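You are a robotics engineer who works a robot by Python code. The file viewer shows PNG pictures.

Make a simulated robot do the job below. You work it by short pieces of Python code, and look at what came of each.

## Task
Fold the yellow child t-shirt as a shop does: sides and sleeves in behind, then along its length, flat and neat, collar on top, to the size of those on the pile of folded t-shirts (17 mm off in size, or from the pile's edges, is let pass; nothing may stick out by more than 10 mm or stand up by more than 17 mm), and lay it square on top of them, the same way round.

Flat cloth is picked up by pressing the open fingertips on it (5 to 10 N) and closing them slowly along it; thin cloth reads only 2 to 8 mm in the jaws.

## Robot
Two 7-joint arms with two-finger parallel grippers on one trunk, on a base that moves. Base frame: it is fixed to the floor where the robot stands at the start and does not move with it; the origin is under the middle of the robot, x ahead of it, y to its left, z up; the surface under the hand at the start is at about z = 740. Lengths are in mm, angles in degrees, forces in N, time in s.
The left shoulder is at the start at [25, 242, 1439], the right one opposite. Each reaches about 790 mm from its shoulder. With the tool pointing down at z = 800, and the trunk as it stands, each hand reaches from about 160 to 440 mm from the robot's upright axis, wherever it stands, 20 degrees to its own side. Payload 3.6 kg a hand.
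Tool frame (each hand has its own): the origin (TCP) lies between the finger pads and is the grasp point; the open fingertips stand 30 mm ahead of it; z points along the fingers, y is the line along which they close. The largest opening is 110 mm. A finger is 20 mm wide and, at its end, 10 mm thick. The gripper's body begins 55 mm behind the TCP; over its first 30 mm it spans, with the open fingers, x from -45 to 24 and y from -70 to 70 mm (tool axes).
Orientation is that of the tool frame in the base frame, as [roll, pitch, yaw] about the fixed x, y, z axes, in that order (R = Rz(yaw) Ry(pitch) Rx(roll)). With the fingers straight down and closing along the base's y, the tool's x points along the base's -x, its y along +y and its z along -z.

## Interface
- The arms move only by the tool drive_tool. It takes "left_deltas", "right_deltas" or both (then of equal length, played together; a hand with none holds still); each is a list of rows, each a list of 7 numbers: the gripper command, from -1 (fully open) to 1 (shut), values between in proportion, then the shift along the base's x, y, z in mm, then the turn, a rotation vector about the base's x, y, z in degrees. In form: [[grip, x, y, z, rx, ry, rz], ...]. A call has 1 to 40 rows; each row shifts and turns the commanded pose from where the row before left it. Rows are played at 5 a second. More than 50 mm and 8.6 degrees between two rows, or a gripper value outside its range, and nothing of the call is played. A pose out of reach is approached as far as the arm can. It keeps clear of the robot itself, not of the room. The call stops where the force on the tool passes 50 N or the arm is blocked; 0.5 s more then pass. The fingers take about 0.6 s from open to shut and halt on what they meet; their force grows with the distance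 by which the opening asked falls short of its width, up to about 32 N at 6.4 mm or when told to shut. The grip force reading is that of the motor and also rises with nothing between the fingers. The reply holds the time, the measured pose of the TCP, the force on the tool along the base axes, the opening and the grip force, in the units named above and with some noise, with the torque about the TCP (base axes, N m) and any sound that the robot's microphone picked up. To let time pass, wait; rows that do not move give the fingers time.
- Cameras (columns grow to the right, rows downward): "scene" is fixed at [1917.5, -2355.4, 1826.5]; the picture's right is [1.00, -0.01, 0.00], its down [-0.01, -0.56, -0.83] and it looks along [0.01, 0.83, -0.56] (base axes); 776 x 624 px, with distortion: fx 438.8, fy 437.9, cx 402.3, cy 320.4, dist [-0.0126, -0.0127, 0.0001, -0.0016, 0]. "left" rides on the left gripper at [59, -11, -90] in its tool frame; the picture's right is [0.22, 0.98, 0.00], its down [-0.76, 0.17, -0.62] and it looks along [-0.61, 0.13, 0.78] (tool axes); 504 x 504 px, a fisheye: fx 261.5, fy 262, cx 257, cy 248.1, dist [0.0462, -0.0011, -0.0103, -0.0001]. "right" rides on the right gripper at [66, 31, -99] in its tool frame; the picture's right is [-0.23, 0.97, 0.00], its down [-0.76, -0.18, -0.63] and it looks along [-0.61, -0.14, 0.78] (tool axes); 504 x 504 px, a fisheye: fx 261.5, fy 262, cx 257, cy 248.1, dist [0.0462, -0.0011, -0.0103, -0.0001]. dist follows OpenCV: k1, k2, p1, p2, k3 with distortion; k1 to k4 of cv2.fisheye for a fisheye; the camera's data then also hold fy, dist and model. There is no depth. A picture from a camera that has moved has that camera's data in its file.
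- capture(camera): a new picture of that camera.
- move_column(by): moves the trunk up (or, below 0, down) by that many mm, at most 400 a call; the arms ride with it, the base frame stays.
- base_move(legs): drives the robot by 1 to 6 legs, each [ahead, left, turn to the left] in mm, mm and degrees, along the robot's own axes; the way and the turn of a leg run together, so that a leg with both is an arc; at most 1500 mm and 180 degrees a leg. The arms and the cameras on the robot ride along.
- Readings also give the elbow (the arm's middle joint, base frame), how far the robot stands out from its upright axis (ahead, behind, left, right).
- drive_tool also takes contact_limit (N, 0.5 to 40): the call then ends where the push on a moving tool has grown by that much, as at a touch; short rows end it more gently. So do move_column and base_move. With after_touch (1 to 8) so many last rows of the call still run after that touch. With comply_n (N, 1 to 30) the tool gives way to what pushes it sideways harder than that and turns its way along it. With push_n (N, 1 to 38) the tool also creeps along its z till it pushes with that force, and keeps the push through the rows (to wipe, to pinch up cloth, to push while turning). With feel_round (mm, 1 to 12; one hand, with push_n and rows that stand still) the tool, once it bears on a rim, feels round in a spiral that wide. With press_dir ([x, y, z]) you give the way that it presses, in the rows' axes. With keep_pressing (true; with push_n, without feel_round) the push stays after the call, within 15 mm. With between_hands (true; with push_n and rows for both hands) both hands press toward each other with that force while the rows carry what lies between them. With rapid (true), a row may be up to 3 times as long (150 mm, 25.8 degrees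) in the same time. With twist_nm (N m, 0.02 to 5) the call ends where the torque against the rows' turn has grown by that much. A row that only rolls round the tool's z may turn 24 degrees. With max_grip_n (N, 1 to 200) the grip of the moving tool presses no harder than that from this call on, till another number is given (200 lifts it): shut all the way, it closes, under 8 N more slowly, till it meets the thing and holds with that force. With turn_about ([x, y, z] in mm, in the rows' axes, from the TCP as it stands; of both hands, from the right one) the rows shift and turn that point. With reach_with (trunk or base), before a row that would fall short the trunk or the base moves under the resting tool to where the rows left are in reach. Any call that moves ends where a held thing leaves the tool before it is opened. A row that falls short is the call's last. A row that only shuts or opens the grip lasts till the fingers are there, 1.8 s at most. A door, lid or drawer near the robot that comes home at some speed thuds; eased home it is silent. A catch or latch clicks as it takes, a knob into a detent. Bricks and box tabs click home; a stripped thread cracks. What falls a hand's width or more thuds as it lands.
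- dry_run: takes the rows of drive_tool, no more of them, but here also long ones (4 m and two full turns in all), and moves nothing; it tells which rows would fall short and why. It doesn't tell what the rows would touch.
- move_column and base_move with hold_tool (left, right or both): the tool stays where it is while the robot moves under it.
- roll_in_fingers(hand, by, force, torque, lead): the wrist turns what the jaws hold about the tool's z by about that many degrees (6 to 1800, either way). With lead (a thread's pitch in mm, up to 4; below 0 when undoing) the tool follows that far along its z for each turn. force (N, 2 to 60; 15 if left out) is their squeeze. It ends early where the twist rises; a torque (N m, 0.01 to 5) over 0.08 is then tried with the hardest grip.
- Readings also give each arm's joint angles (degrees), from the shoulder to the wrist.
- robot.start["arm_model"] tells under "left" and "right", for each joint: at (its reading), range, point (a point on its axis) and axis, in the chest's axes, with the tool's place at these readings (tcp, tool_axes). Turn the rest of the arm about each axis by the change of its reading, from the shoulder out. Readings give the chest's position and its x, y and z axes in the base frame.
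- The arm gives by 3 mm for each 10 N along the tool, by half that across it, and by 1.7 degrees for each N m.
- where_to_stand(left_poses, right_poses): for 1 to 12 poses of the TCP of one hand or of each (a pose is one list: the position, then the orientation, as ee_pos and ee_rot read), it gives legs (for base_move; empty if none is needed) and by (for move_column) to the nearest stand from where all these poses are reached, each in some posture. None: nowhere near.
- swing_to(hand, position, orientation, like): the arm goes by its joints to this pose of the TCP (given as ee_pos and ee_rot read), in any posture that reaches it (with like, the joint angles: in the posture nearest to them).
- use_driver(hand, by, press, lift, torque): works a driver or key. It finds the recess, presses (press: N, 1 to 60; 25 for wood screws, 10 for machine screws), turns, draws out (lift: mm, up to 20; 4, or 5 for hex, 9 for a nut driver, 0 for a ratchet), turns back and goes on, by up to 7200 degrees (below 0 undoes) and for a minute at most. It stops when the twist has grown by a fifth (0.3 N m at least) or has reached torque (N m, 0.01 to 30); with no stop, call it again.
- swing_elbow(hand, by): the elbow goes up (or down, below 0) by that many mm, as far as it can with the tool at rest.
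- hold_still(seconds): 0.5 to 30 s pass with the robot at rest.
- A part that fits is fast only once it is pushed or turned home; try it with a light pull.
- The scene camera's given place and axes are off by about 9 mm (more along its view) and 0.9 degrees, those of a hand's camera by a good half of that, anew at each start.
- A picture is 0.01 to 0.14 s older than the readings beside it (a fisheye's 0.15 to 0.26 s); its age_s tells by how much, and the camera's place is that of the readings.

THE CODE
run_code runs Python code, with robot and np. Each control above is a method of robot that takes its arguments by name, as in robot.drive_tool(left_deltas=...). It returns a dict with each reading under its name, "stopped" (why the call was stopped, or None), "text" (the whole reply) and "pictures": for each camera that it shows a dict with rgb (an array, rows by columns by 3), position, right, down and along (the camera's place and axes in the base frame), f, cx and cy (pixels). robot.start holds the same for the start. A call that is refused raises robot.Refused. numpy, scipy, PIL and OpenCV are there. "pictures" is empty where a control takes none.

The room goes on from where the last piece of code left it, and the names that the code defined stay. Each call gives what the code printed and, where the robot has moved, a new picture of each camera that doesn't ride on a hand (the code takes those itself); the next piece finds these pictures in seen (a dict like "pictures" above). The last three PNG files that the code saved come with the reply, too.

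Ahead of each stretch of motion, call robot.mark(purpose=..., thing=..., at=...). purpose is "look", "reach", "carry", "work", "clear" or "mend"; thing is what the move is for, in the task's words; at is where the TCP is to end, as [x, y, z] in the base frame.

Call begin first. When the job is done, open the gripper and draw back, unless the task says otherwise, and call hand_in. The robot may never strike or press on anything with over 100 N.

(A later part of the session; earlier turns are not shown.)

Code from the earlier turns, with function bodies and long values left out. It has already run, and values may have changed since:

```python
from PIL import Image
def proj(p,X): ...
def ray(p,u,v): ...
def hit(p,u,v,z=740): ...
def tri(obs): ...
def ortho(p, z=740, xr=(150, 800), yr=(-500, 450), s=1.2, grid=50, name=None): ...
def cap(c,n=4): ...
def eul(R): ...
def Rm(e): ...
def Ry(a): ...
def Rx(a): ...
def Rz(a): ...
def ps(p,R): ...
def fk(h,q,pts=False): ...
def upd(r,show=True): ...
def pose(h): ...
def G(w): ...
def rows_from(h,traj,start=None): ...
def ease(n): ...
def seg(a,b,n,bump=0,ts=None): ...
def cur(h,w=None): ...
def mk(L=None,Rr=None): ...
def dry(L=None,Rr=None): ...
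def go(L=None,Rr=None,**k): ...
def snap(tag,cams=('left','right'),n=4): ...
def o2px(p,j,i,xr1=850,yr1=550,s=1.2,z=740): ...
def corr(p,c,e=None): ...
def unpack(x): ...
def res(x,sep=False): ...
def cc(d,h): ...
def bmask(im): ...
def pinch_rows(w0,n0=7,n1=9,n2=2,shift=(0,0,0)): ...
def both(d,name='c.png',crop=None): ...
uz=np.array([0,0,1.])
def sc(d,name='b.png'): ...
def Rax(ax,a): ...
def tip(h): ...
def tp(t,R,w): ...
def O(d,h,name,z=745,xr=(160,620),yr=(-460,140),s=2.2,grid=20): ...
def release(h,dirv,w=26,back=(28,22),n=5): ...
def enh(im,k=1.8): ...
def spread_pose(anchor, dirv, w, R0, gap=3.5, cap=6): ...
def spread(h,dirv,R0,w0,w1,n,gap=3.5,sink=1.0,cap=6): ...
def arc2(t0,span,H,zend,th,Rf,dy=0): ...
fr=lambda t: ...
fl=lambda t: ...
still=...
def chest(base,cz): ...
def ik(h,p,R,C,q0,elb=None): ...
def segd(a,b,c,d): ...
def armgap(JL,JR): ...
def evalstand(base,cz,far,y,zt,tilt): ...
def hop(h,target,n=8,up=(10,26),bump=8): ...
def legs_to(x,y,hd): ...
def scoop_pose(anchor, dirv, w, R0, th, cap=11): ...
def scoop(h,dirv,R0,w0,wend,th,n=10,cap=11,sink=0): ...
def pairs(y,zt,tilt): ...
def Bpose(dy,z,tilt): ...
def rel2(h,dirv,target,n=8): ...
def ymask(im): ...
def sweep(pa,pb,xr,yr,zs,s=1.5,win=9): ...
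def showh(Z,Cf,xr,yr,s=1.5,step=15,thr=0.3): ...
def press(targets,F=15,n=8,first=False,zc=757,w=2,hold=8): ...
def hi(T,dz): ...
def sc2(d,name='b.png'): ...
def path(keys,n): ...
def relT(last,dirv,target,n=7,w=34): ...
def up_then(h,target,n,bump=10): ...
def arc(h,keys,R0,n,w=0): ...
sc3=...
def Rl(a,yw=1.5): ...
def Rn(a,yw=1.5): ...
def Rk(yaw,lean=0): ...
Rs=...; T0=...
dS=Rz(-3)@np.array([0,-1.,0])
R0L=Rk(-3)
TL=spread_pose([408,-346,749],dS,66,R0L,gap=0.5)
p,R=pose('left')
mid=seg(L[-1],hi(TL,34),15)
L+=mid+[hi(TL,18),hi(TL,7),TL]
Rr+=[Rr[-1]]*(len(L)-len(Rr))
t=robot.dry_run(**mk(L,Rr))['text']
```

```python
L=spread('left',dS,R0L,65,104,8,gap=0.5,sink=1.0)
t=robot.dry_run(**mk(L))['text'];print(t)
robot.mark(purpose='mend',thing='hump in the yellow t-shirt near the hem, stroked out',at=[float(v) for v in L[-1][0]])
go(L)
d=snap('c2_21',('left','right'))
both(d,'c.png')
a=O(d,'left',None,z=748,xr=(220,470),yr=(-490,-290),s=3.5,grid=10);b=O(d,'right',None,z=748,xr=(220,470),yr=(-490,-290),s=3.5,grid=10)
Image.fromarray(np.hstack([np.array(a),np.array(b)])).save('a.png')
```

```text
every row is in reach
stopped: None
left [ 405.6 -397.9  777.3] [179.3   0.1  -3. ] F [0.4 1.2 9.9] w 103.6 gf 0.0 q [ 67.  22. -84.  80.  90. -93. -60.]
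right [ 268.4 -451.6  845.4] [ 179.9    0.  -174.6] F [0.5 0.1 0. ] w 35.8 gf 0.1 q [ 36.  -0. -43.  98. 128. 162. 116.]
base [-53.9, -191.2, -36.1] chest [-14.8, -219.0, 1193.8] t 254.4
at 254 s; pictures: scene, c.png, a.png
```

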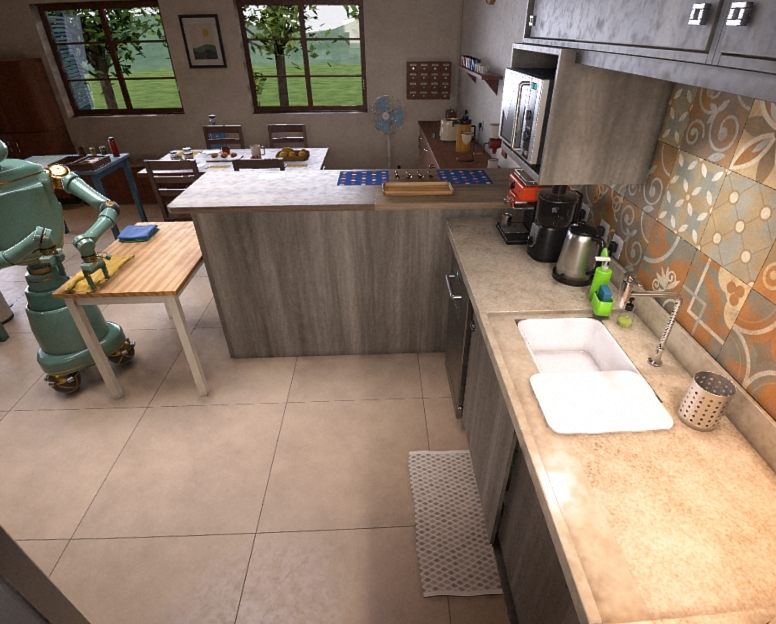

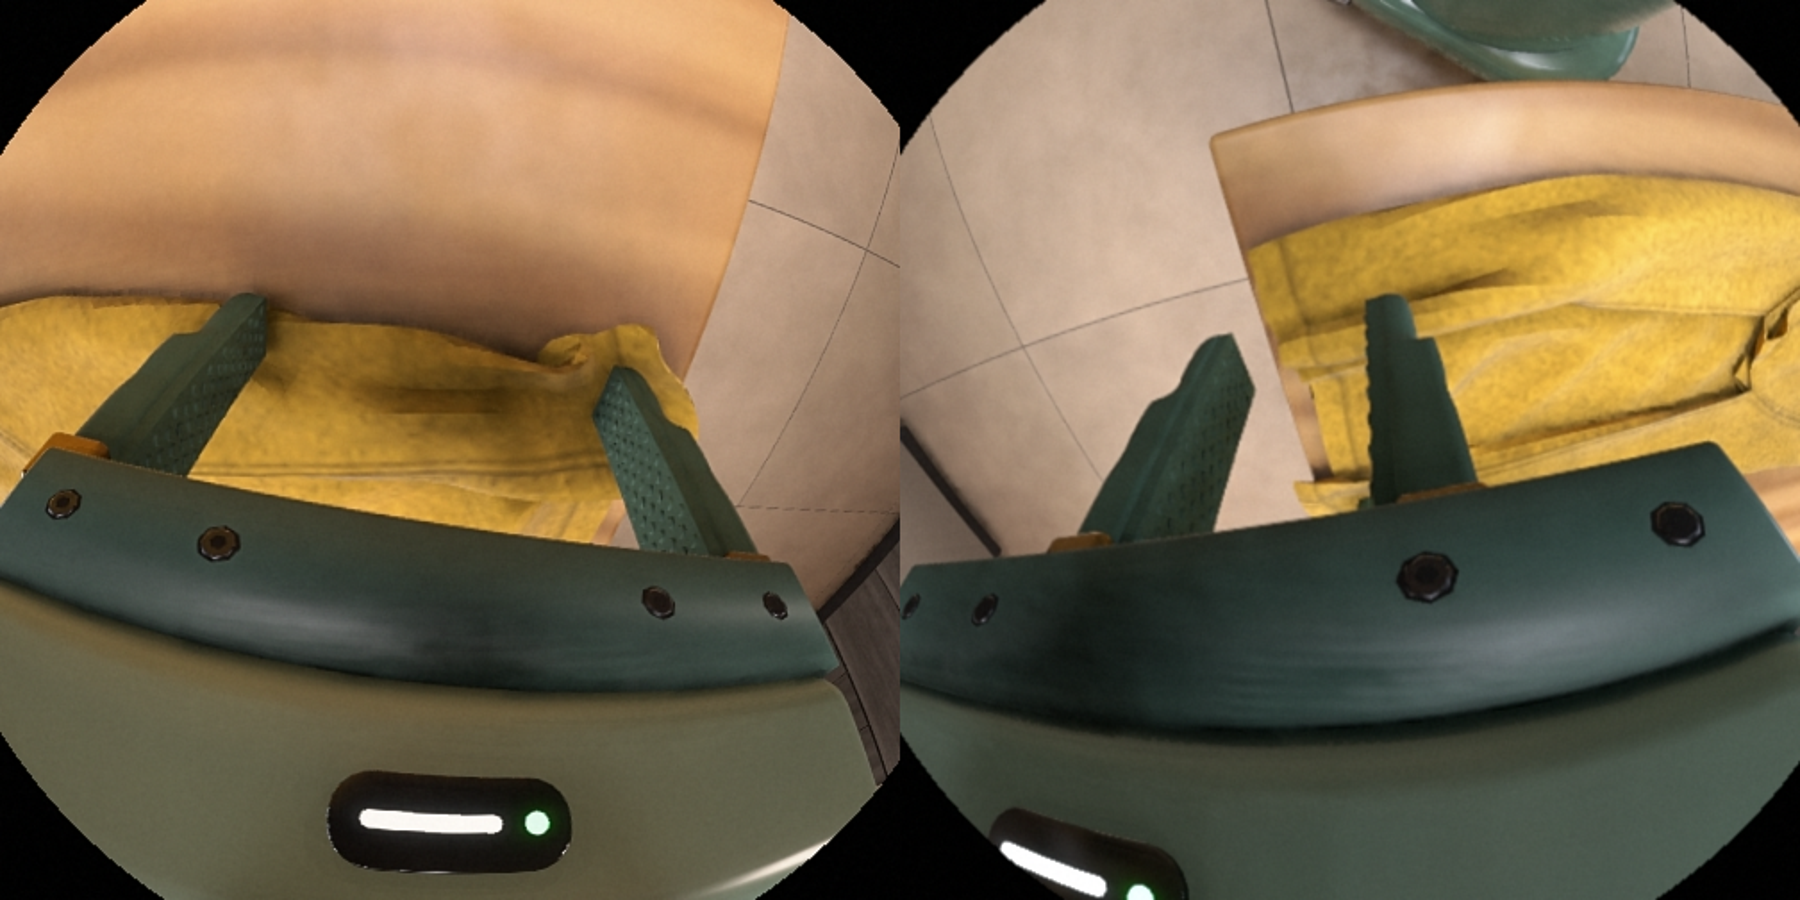

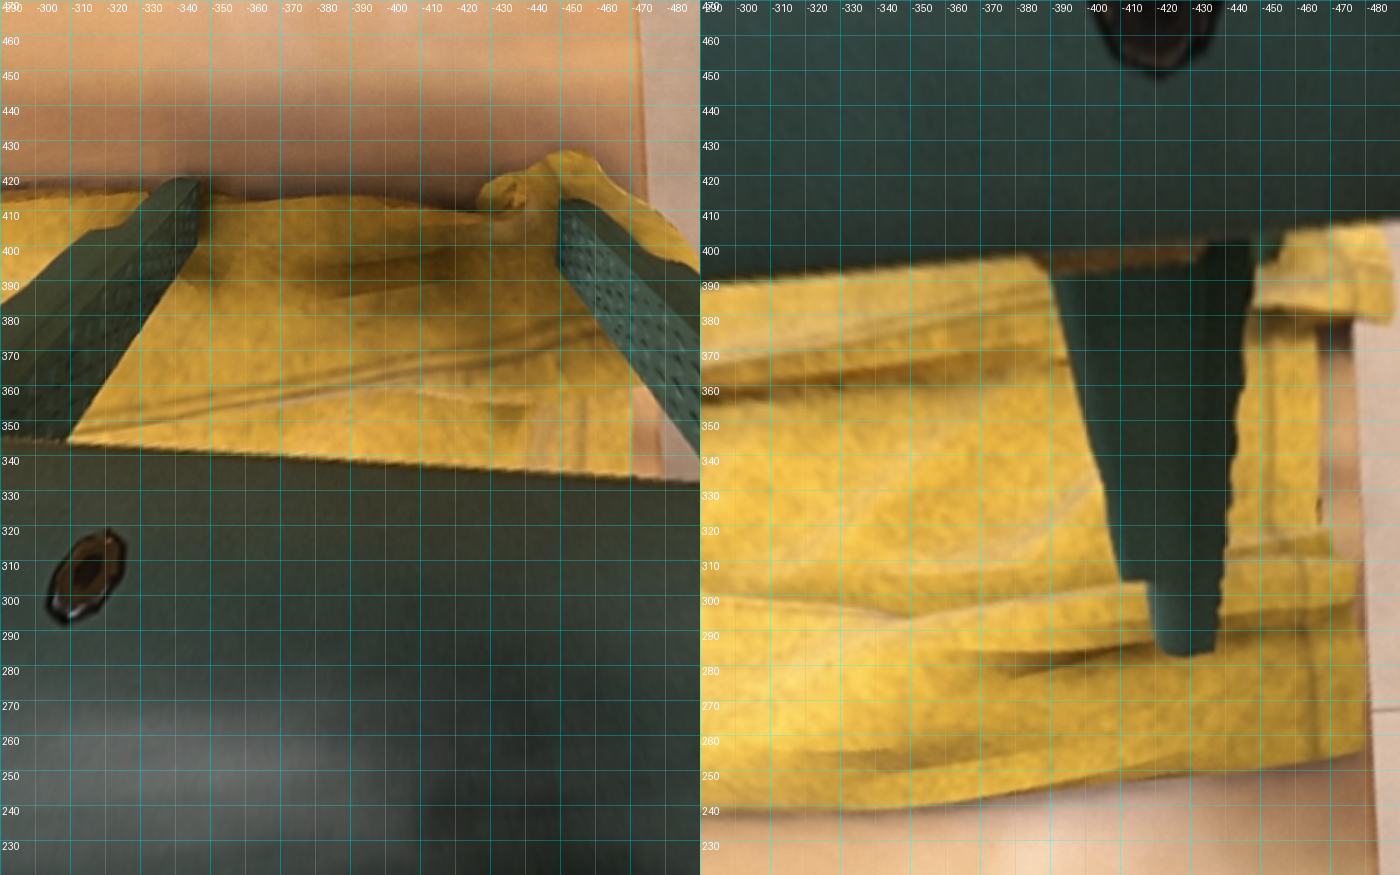

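```python
p,R=pose('left')
L=[(p+uz*8,R,104),(p+uz*22,R,100)];L+=seg(L[-1],tp([418,-436,792],Rk(0),36),6)
t=robot.dry_run(**mk(L))['text'];print(t)
robot.mark(purpose='mend',thing='tuck at the far hem corner of the yellow t-shirt',at=[float(v) for v in L[-1][0]])
go(L)
d=snap('c2_22',('left','right','scene'),n=6)
both(d,'c.png');sc3(d)
O(d,'left','a.png',z=748,xr=(330,450),yr=(-510,-350),s=8,grid=10)
```

```text
every row is in reach
stopped: None
left [ 417.5 -436.3  818.6] [-179.3    0.1    0. ] F [-0.5  0.   0.1] w 35.8 gf 0.1 q [  72.   16.  -83.   72.   97. -100.  -57.]
right [ 268.9 -452.1  845.1] [ 179.9   -0.1 -174.6] F [0.3 0.1 0. ] w 35.8 gf 0.0 q [ 36.  -0. -43.  98. 128. 162. 116.]
base [-53.9, -191.1, -36.1] chest [-14.1, -219.6, 1193.7] t 256.5
at 256 s; pictures: scene, c.png, b.png, a.png
```

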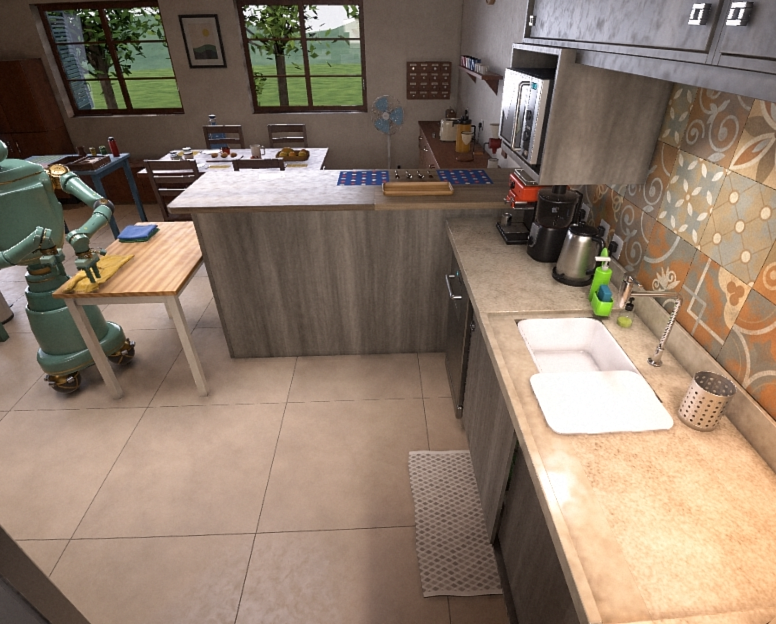

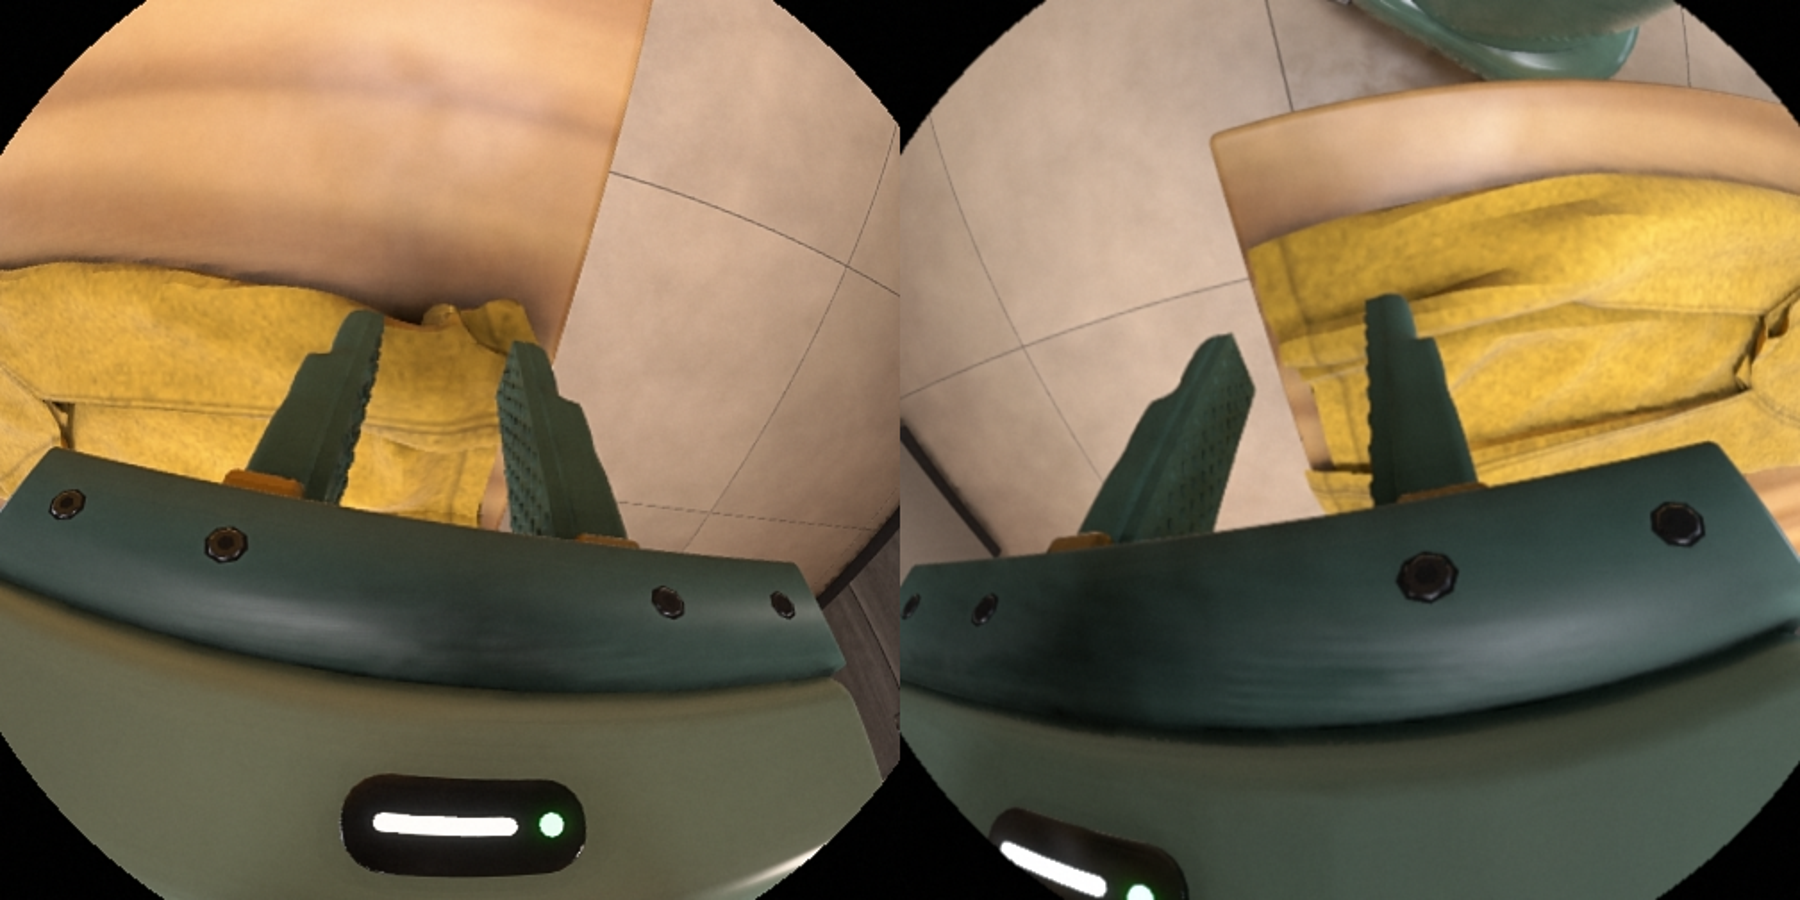

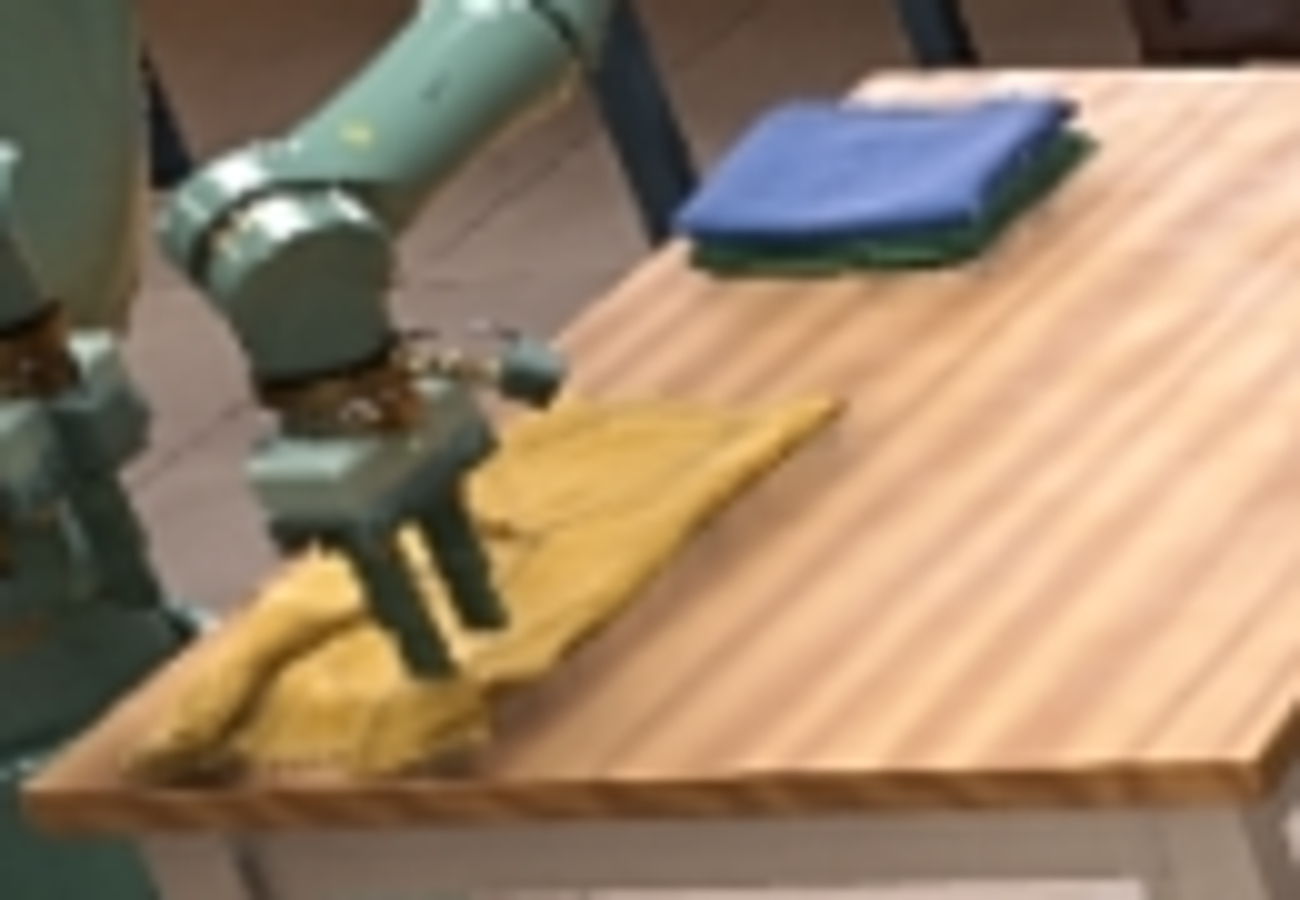

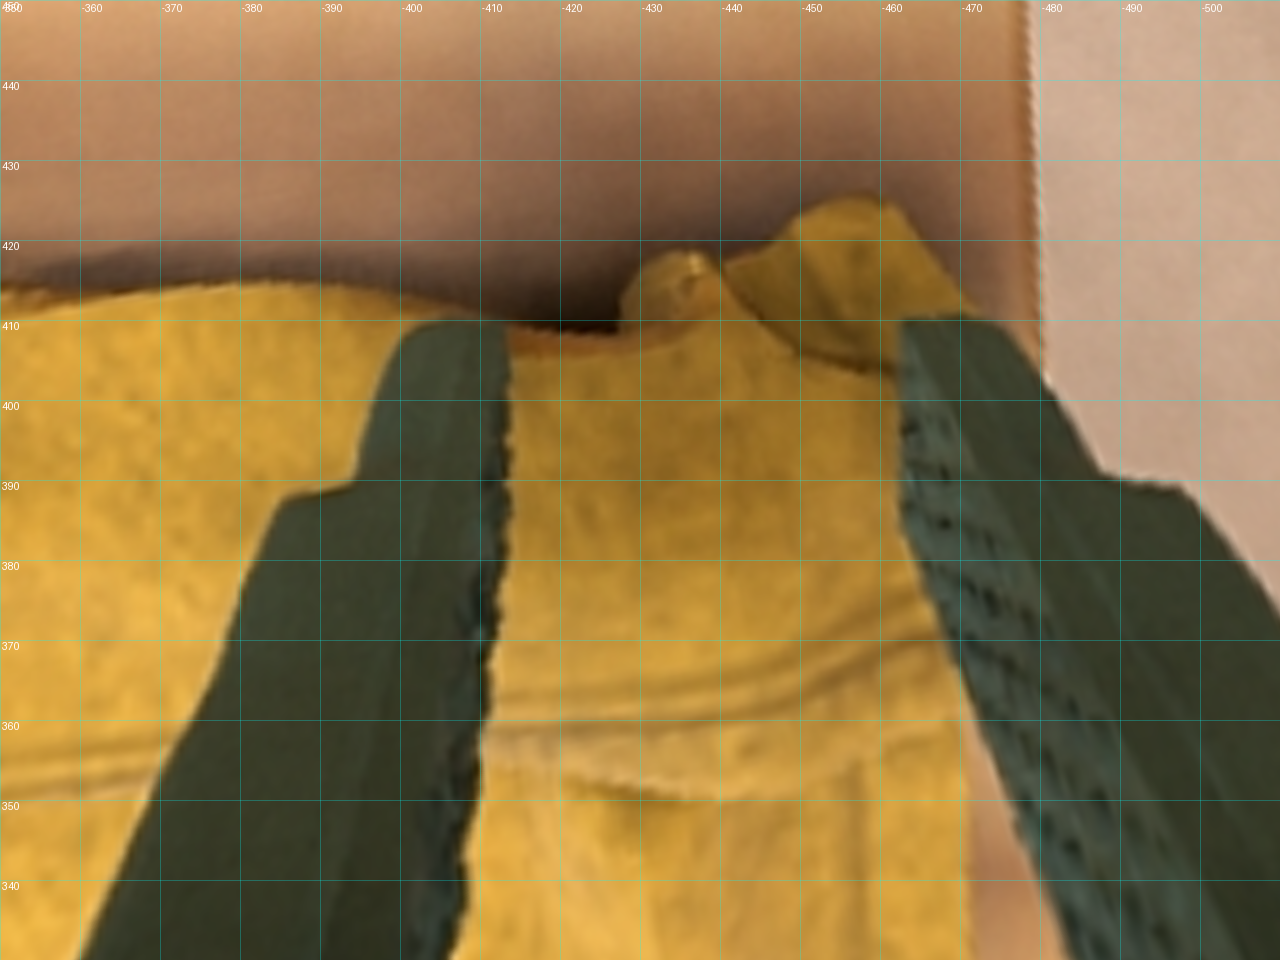

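```python
R0L=Rk(6);dS=Rz(6)@np.array([0,-1.,0])
TL=tp([412,-433,750],R0L,36)
L=seg(cur('left'),hi(TL,8),4)+[hi(TL,3),TL]
robot.mark(purpose='mend',thing='tuck at the far hem corner of the yellow t-shirt, drawn out',at=[float(v) for v in TL[0]])
upd(robot.drive_tool(**mk(L)),False)
r=upd(robot.drive_tool(left_deltas=still(36,5),push_n=12));print(tip('left'),[ (k,v) for k,v in r.items() if 'torque' in k])
d=snap('c2_23',('left',));a=O(d,'left',None,z=747,xr=(350,450),yr=(-500,-370),s=7,grid=10)
p,R=pose('left')
L=[(p+dS*1.0*i-uz*0.3,R,36+4.3*i-2) for i in range(1,7)]+[(p+dS*6-uz*0.3,R,62)]
r=go(L);print([ (k,v) for k,v in r.items() if 'torque' in k])
d=snap('c2_24',('left','right'));b=O(d,'left',None,z=747,xr=(350,450),yr=(-500,-370),s=7,grid=10)
Image.fromarray(np.hstack([np.array(a),np.array(b)])).save('a.png');both(d,'c.png')
```

```text
stopped: None
left [ 412.2 -433.1  776.7] [179.8  -0.1   6.2] F [-0.2  3.1 12.1] w 35.6 gf 0.0 q [ 68.  14. -83.  68.  91. -93. -55.]
right [ 268.3 -451.4  845.2] [ 179.9    0.  -174.6] F [ 0.7  0.1 -0.1] w 35.8 gf 0.0 q [ 36.  -0. -43.  98. 128. 162. 116.]
base [-53.9, -191.1, -36.1] chest [-14.7, -218.7, 1193.7] t 259.2
[ 412.3 -433.2  746.7] [('left_ft_torque', [-0.17, 0.01, -0.02]), ('right_ft_torque', [0.0, 0.09, 0.01])]
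stopped: None
left [ 413.  -438.8  776.5] [179.4   0.1   5.8] F [ 0.   3.8 12.1] w 61.6 gf 0.2 q [ 68.  14. -83.  67.  91. -93. -56.]
right [ 268.4 -451.5  845.4] [ 179.9    0.  -174.6] F [ 0.5  0.3 -0.1] w 35.8 gf 0.1 q [ 36.  -0. -43.  98. 128. 162. 116.]
base [-53.9, -191.1, -36.1] chest [-14.7, -218.7, 1193.7] t 260.7
[('left_ft_torque', [-0.33, -0.02, -0.02]), ('right_ft_torque', [-0.04, 0.06, 0.0])]
at 261 s; pictures: scene, a.png, c.png
```

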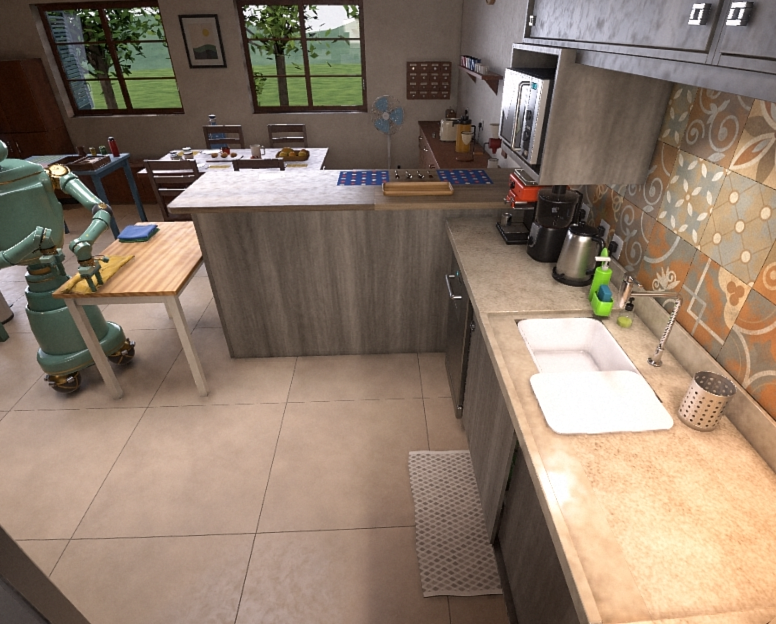

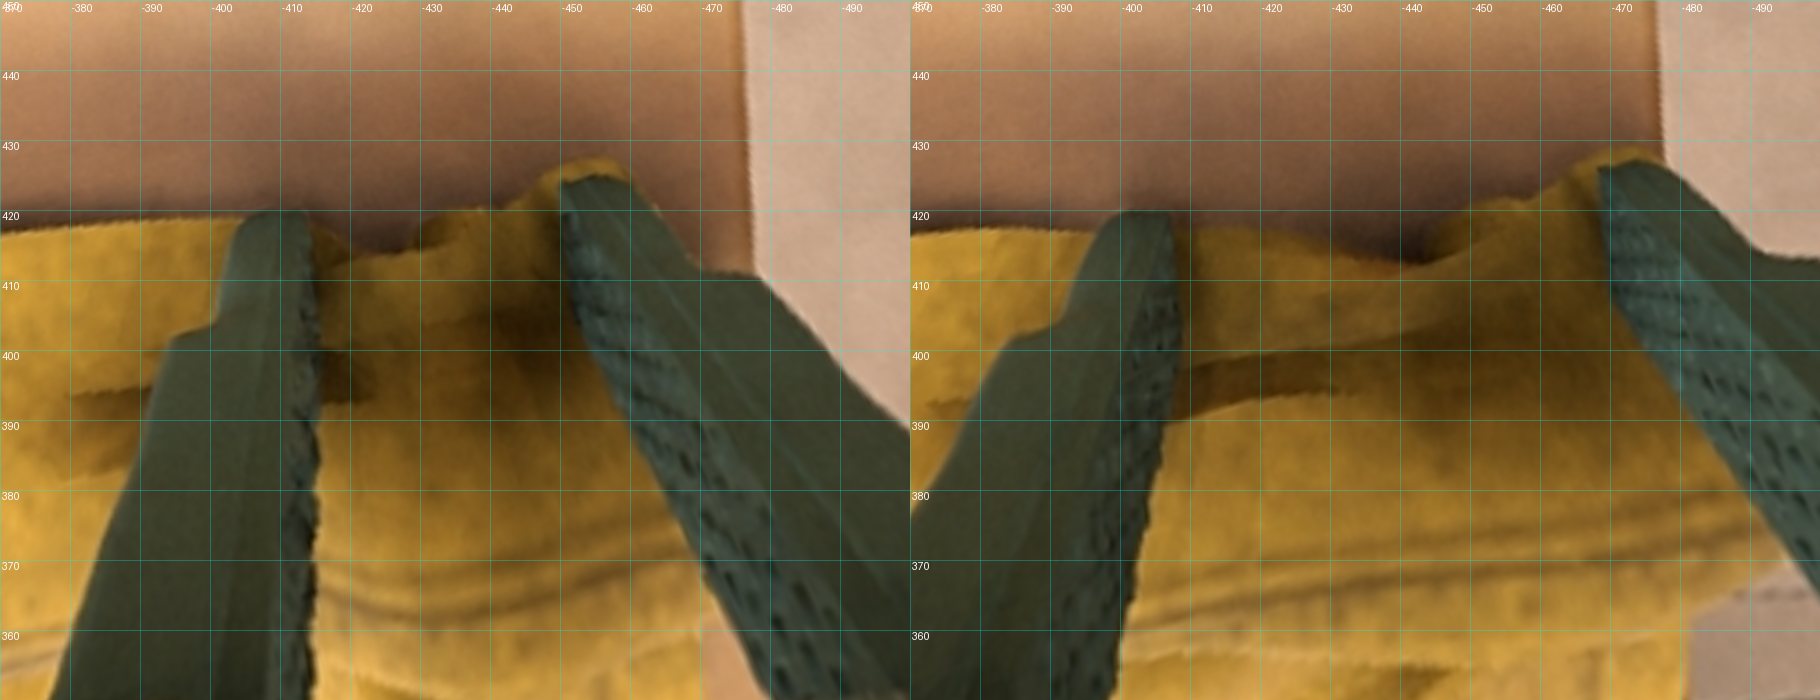

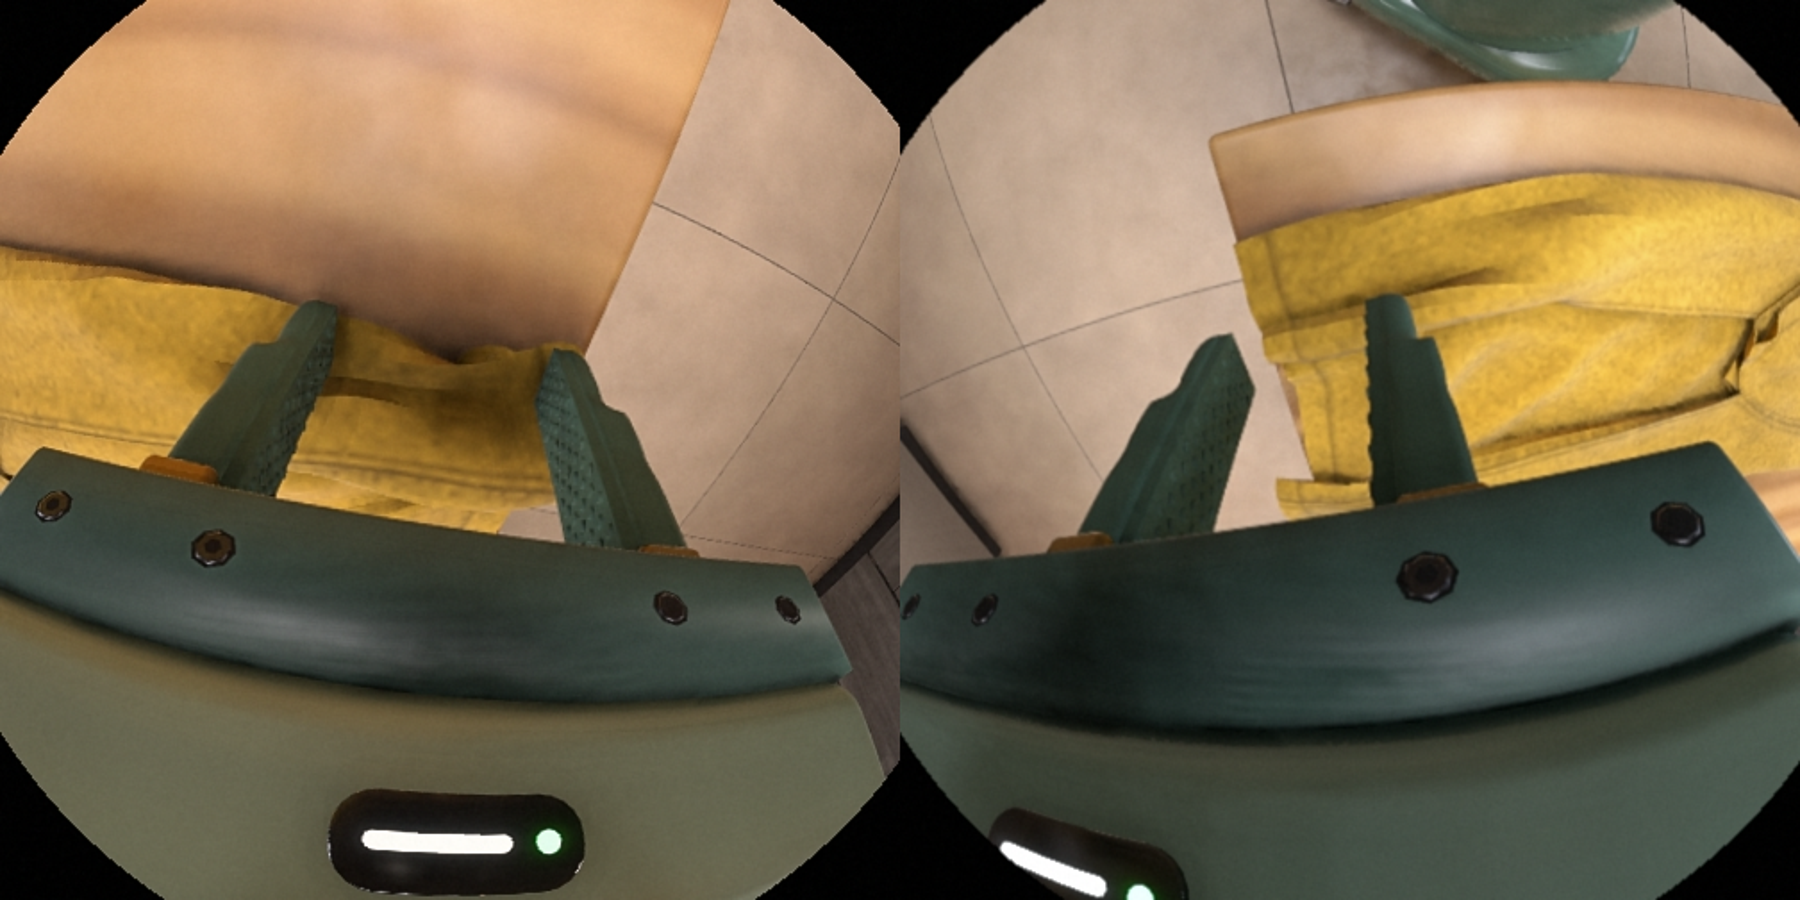

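```python
dU=-dS;p,R=pose('left')
A=p+30*R[:,2]-(R@R0L.T)@dU*61.6/2;print(A)
T=spread_pose(A-uz*0.6,dU,62,R0L,gap=-2.0)
r=go([T,T,T]);print(r['left_ft_torque'])
def split(r,h,w):
    F=np.array(r[h+'_contact_force']);t=np.array(r[h+'_ft_torque']);tx=t[0]-0.030*F[1]
    return 'load on +y finger',round(F[2]/2+tx/((w+10)/1000),1),'on -y finger',round(F[2]/2-tx/((w+10)/1000),1)
print(split(r,'left',62))
```

```text
[ 416.1 -469.8  746.8]
stopped: None
left [ 412.5 -438.6  776.3] [178.8  -0.3   6.3] F [ 0.7  2.2 11.6] w 61.6 gf 0.2 q [ 68.  14. -83.  68.  90. -92. -55.]
right [ 268.4 -451.7  845.4] [ 179.9    0.  -174.6] F [ 0.5  0.1 -0.1] w 35.8 gf 0.1 q [ 36.  -0. -43.  98. 128. 162. 116.]
base [-53.8, -191.2, -36.1] chest [-14.6, -218.9, 1193.7] t 261.4
[-0.17, -0.02, -0.04]
('load on +y finger', np.float64(2.5), 'on -y finger', np.float64(9.1))
at 261 s; pictures: scene
```

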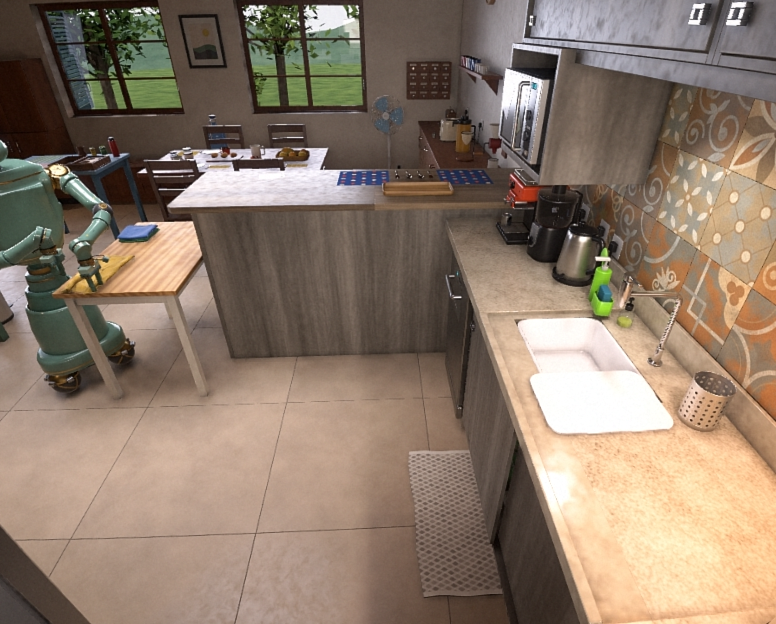

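```python
ws=np.linspace(62,90,7)[1:]
L=[spread_pose(A-uz*0.6,dU,62,R0L,gap=-3.2)]+[spread_pose(A-uz*0.6,dU,w,R0L,gap=-3.4) for w in ws]
L=[L[0]]+[(p_,R_,w_-3) for p_,R_,w_ in L[1:]]+[L[-1]]
robot.mark(purpose='mend',thing='tuck at the far hem corner of the yellow t-shirt, drawn out',at=[float(v) for v in L[-1][0]])
r=go(L);print(split(r,'left',90))
d=snap('c2_25',('left','right'));O(d,'left','a.png',z=747,xr=(340,450),yr=(-510,-350),s=8,grid=10);both(d,'c.png')
```

```text
stopped: None
left [ 411.1 -425.7  775.6] [179.1   0.    6. ] F [ 0.5 -3.5 13.3] w 89.3 gf 0.0 q [ 67.  17. -83.  72.  90. -93. -54.]
right [ 268.4 -452.   845.3] [ 179.8    0.  -174.6] F [ 0.5  0.2 -0.4] w 35.8 gf 0.1 q [ 36.  -0. -43.  98. 128. 162. 116.]
base [-53.9, -191.1, -36.1] chest [-14.6, -219.7, 1193.8] t 263.2
('load on +y finger', np.float64(13.4), 'on -y finger', np.float64(-0.1))
at 263 s; pictures: scene, a.png, c.png
```

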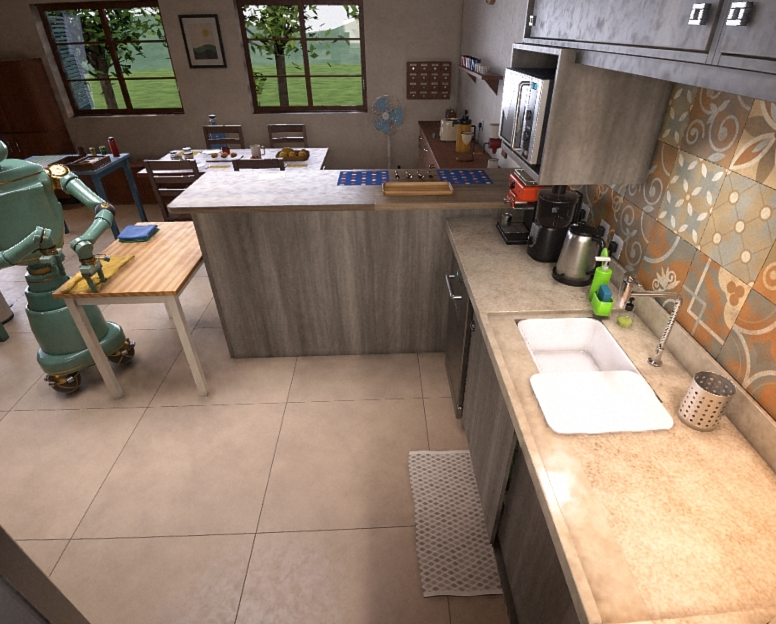

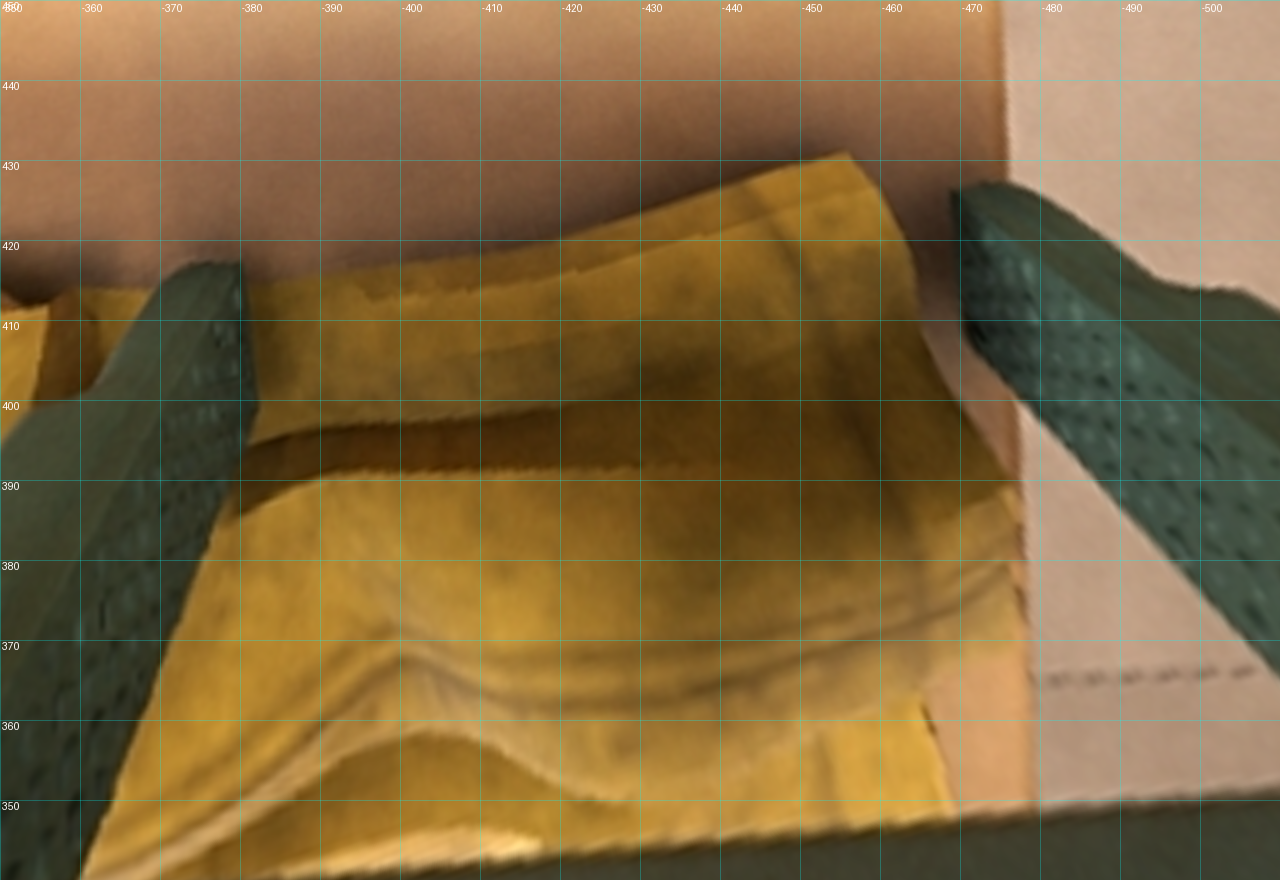

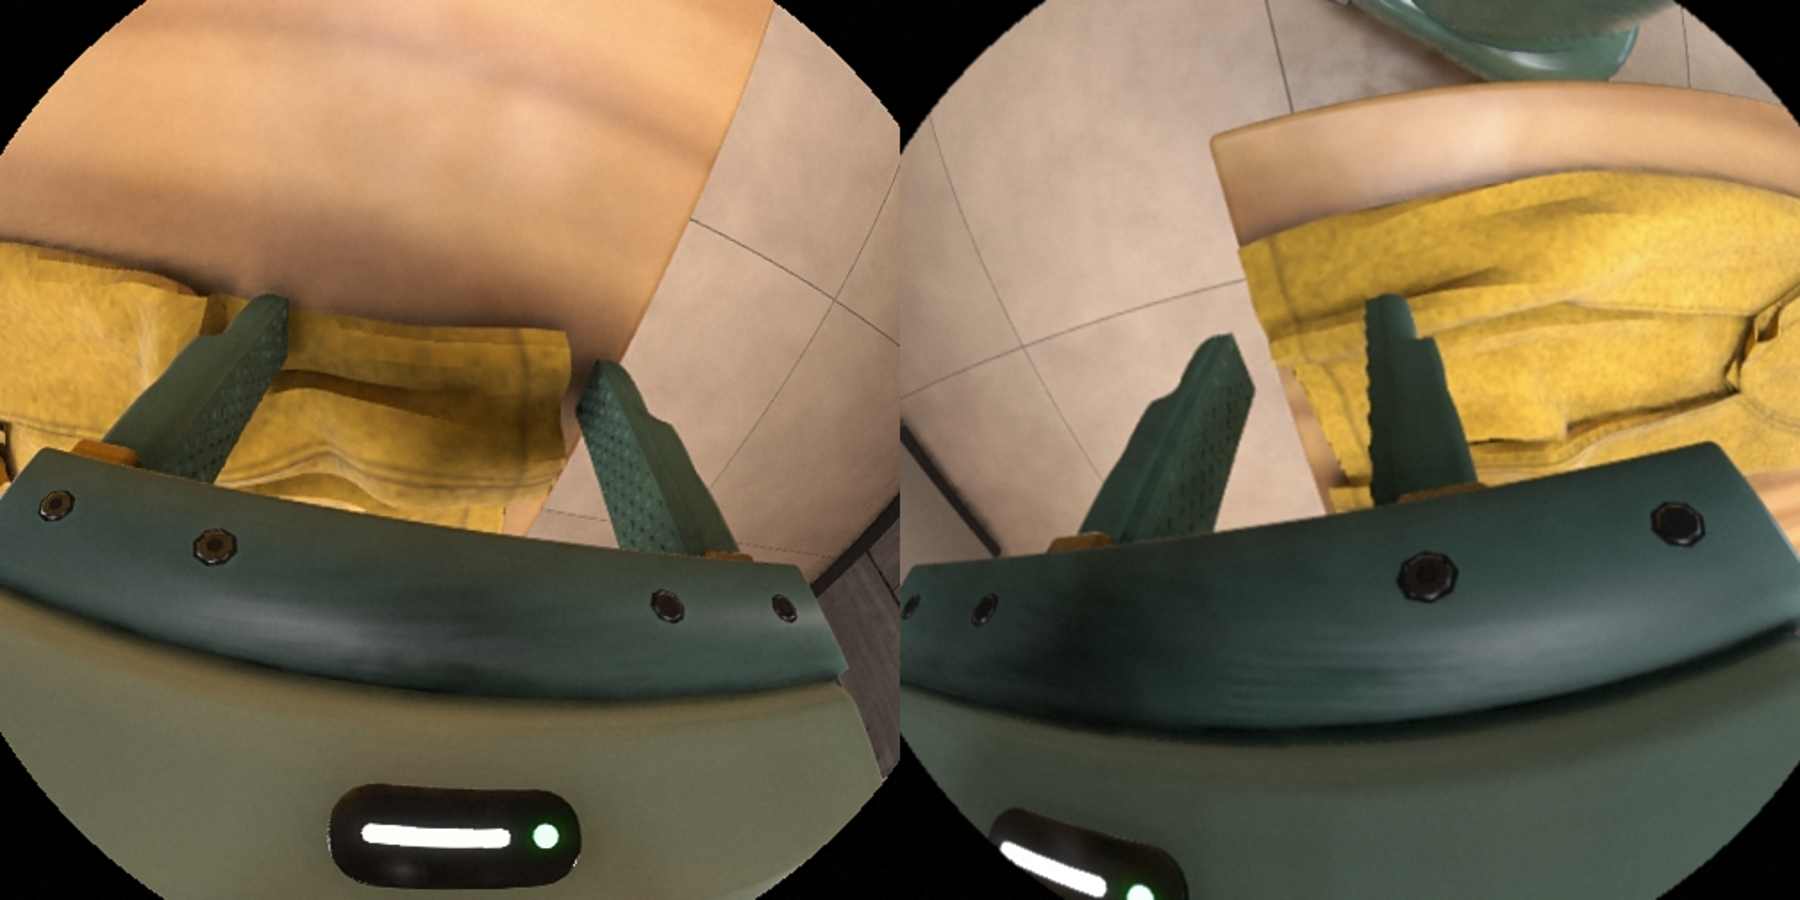

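```python
p,R=pose('left')
L=seg((p,R,90),(p+np.array([0,-22,0.3]),R,90),5)
q=L[-1][0]
L+=[(q+uz*8,R,90),(q+uz*22,R,88)];L+=seg(L[-1],tp([415,-464,790],Rk(4),36),6)
Rr=[cur('right',36)]*7+seg(cur('right',36),tp([266,-468,790],Rk(186),36),6)
t=robot.dry_run(**mk(L,Rr))['text'];print(t)
if t.startswith('every'):
    robot.mark(purpose='mend',thing='wave in the far fold of the yellow t-shirt, laid flat',at=[float(v) for v in L[-1][0]])
    go(L,Rr)
    d=snap('c2_26',('left','right','scene'),n=5)
    both(d,'c.png');sc3(d)
    a=O(d,'left',None,z=748,xr=(220,450),yr=(-510,-230),s=3.2,grid=10);b=O(d,'right',None,z=748,xr=(220,450),yr=(-510,-230),s=3.2,grid=10)
    Image.fromarray(np.hstack([np.array(a),np.array(b)])).save('a.png')
```

```text
every row is in reach
stopped: None
left [ 415.9 -461.9  812.7] [179.4   0.2   4.3] F [-0.5  0.3  0.1] w 35.8 gf 0.1 q [ 72.  11. -82.  65.  95. -98. -56.]
right [ 266.4 -468.3  819.5] [-179.8   -0.2 -174.1] F [ 0.4  0.3 -0.3] w 35.8 gf 0.0 q [ 32.  -2. -38.  95. 128. 154. 115.]
base [-53.9, -191.1, -36.1] chest [-14.3, -219.7, 1193.7] t 266.2
at 266 s; pictures: scene, c.png, b.png, a.png
```

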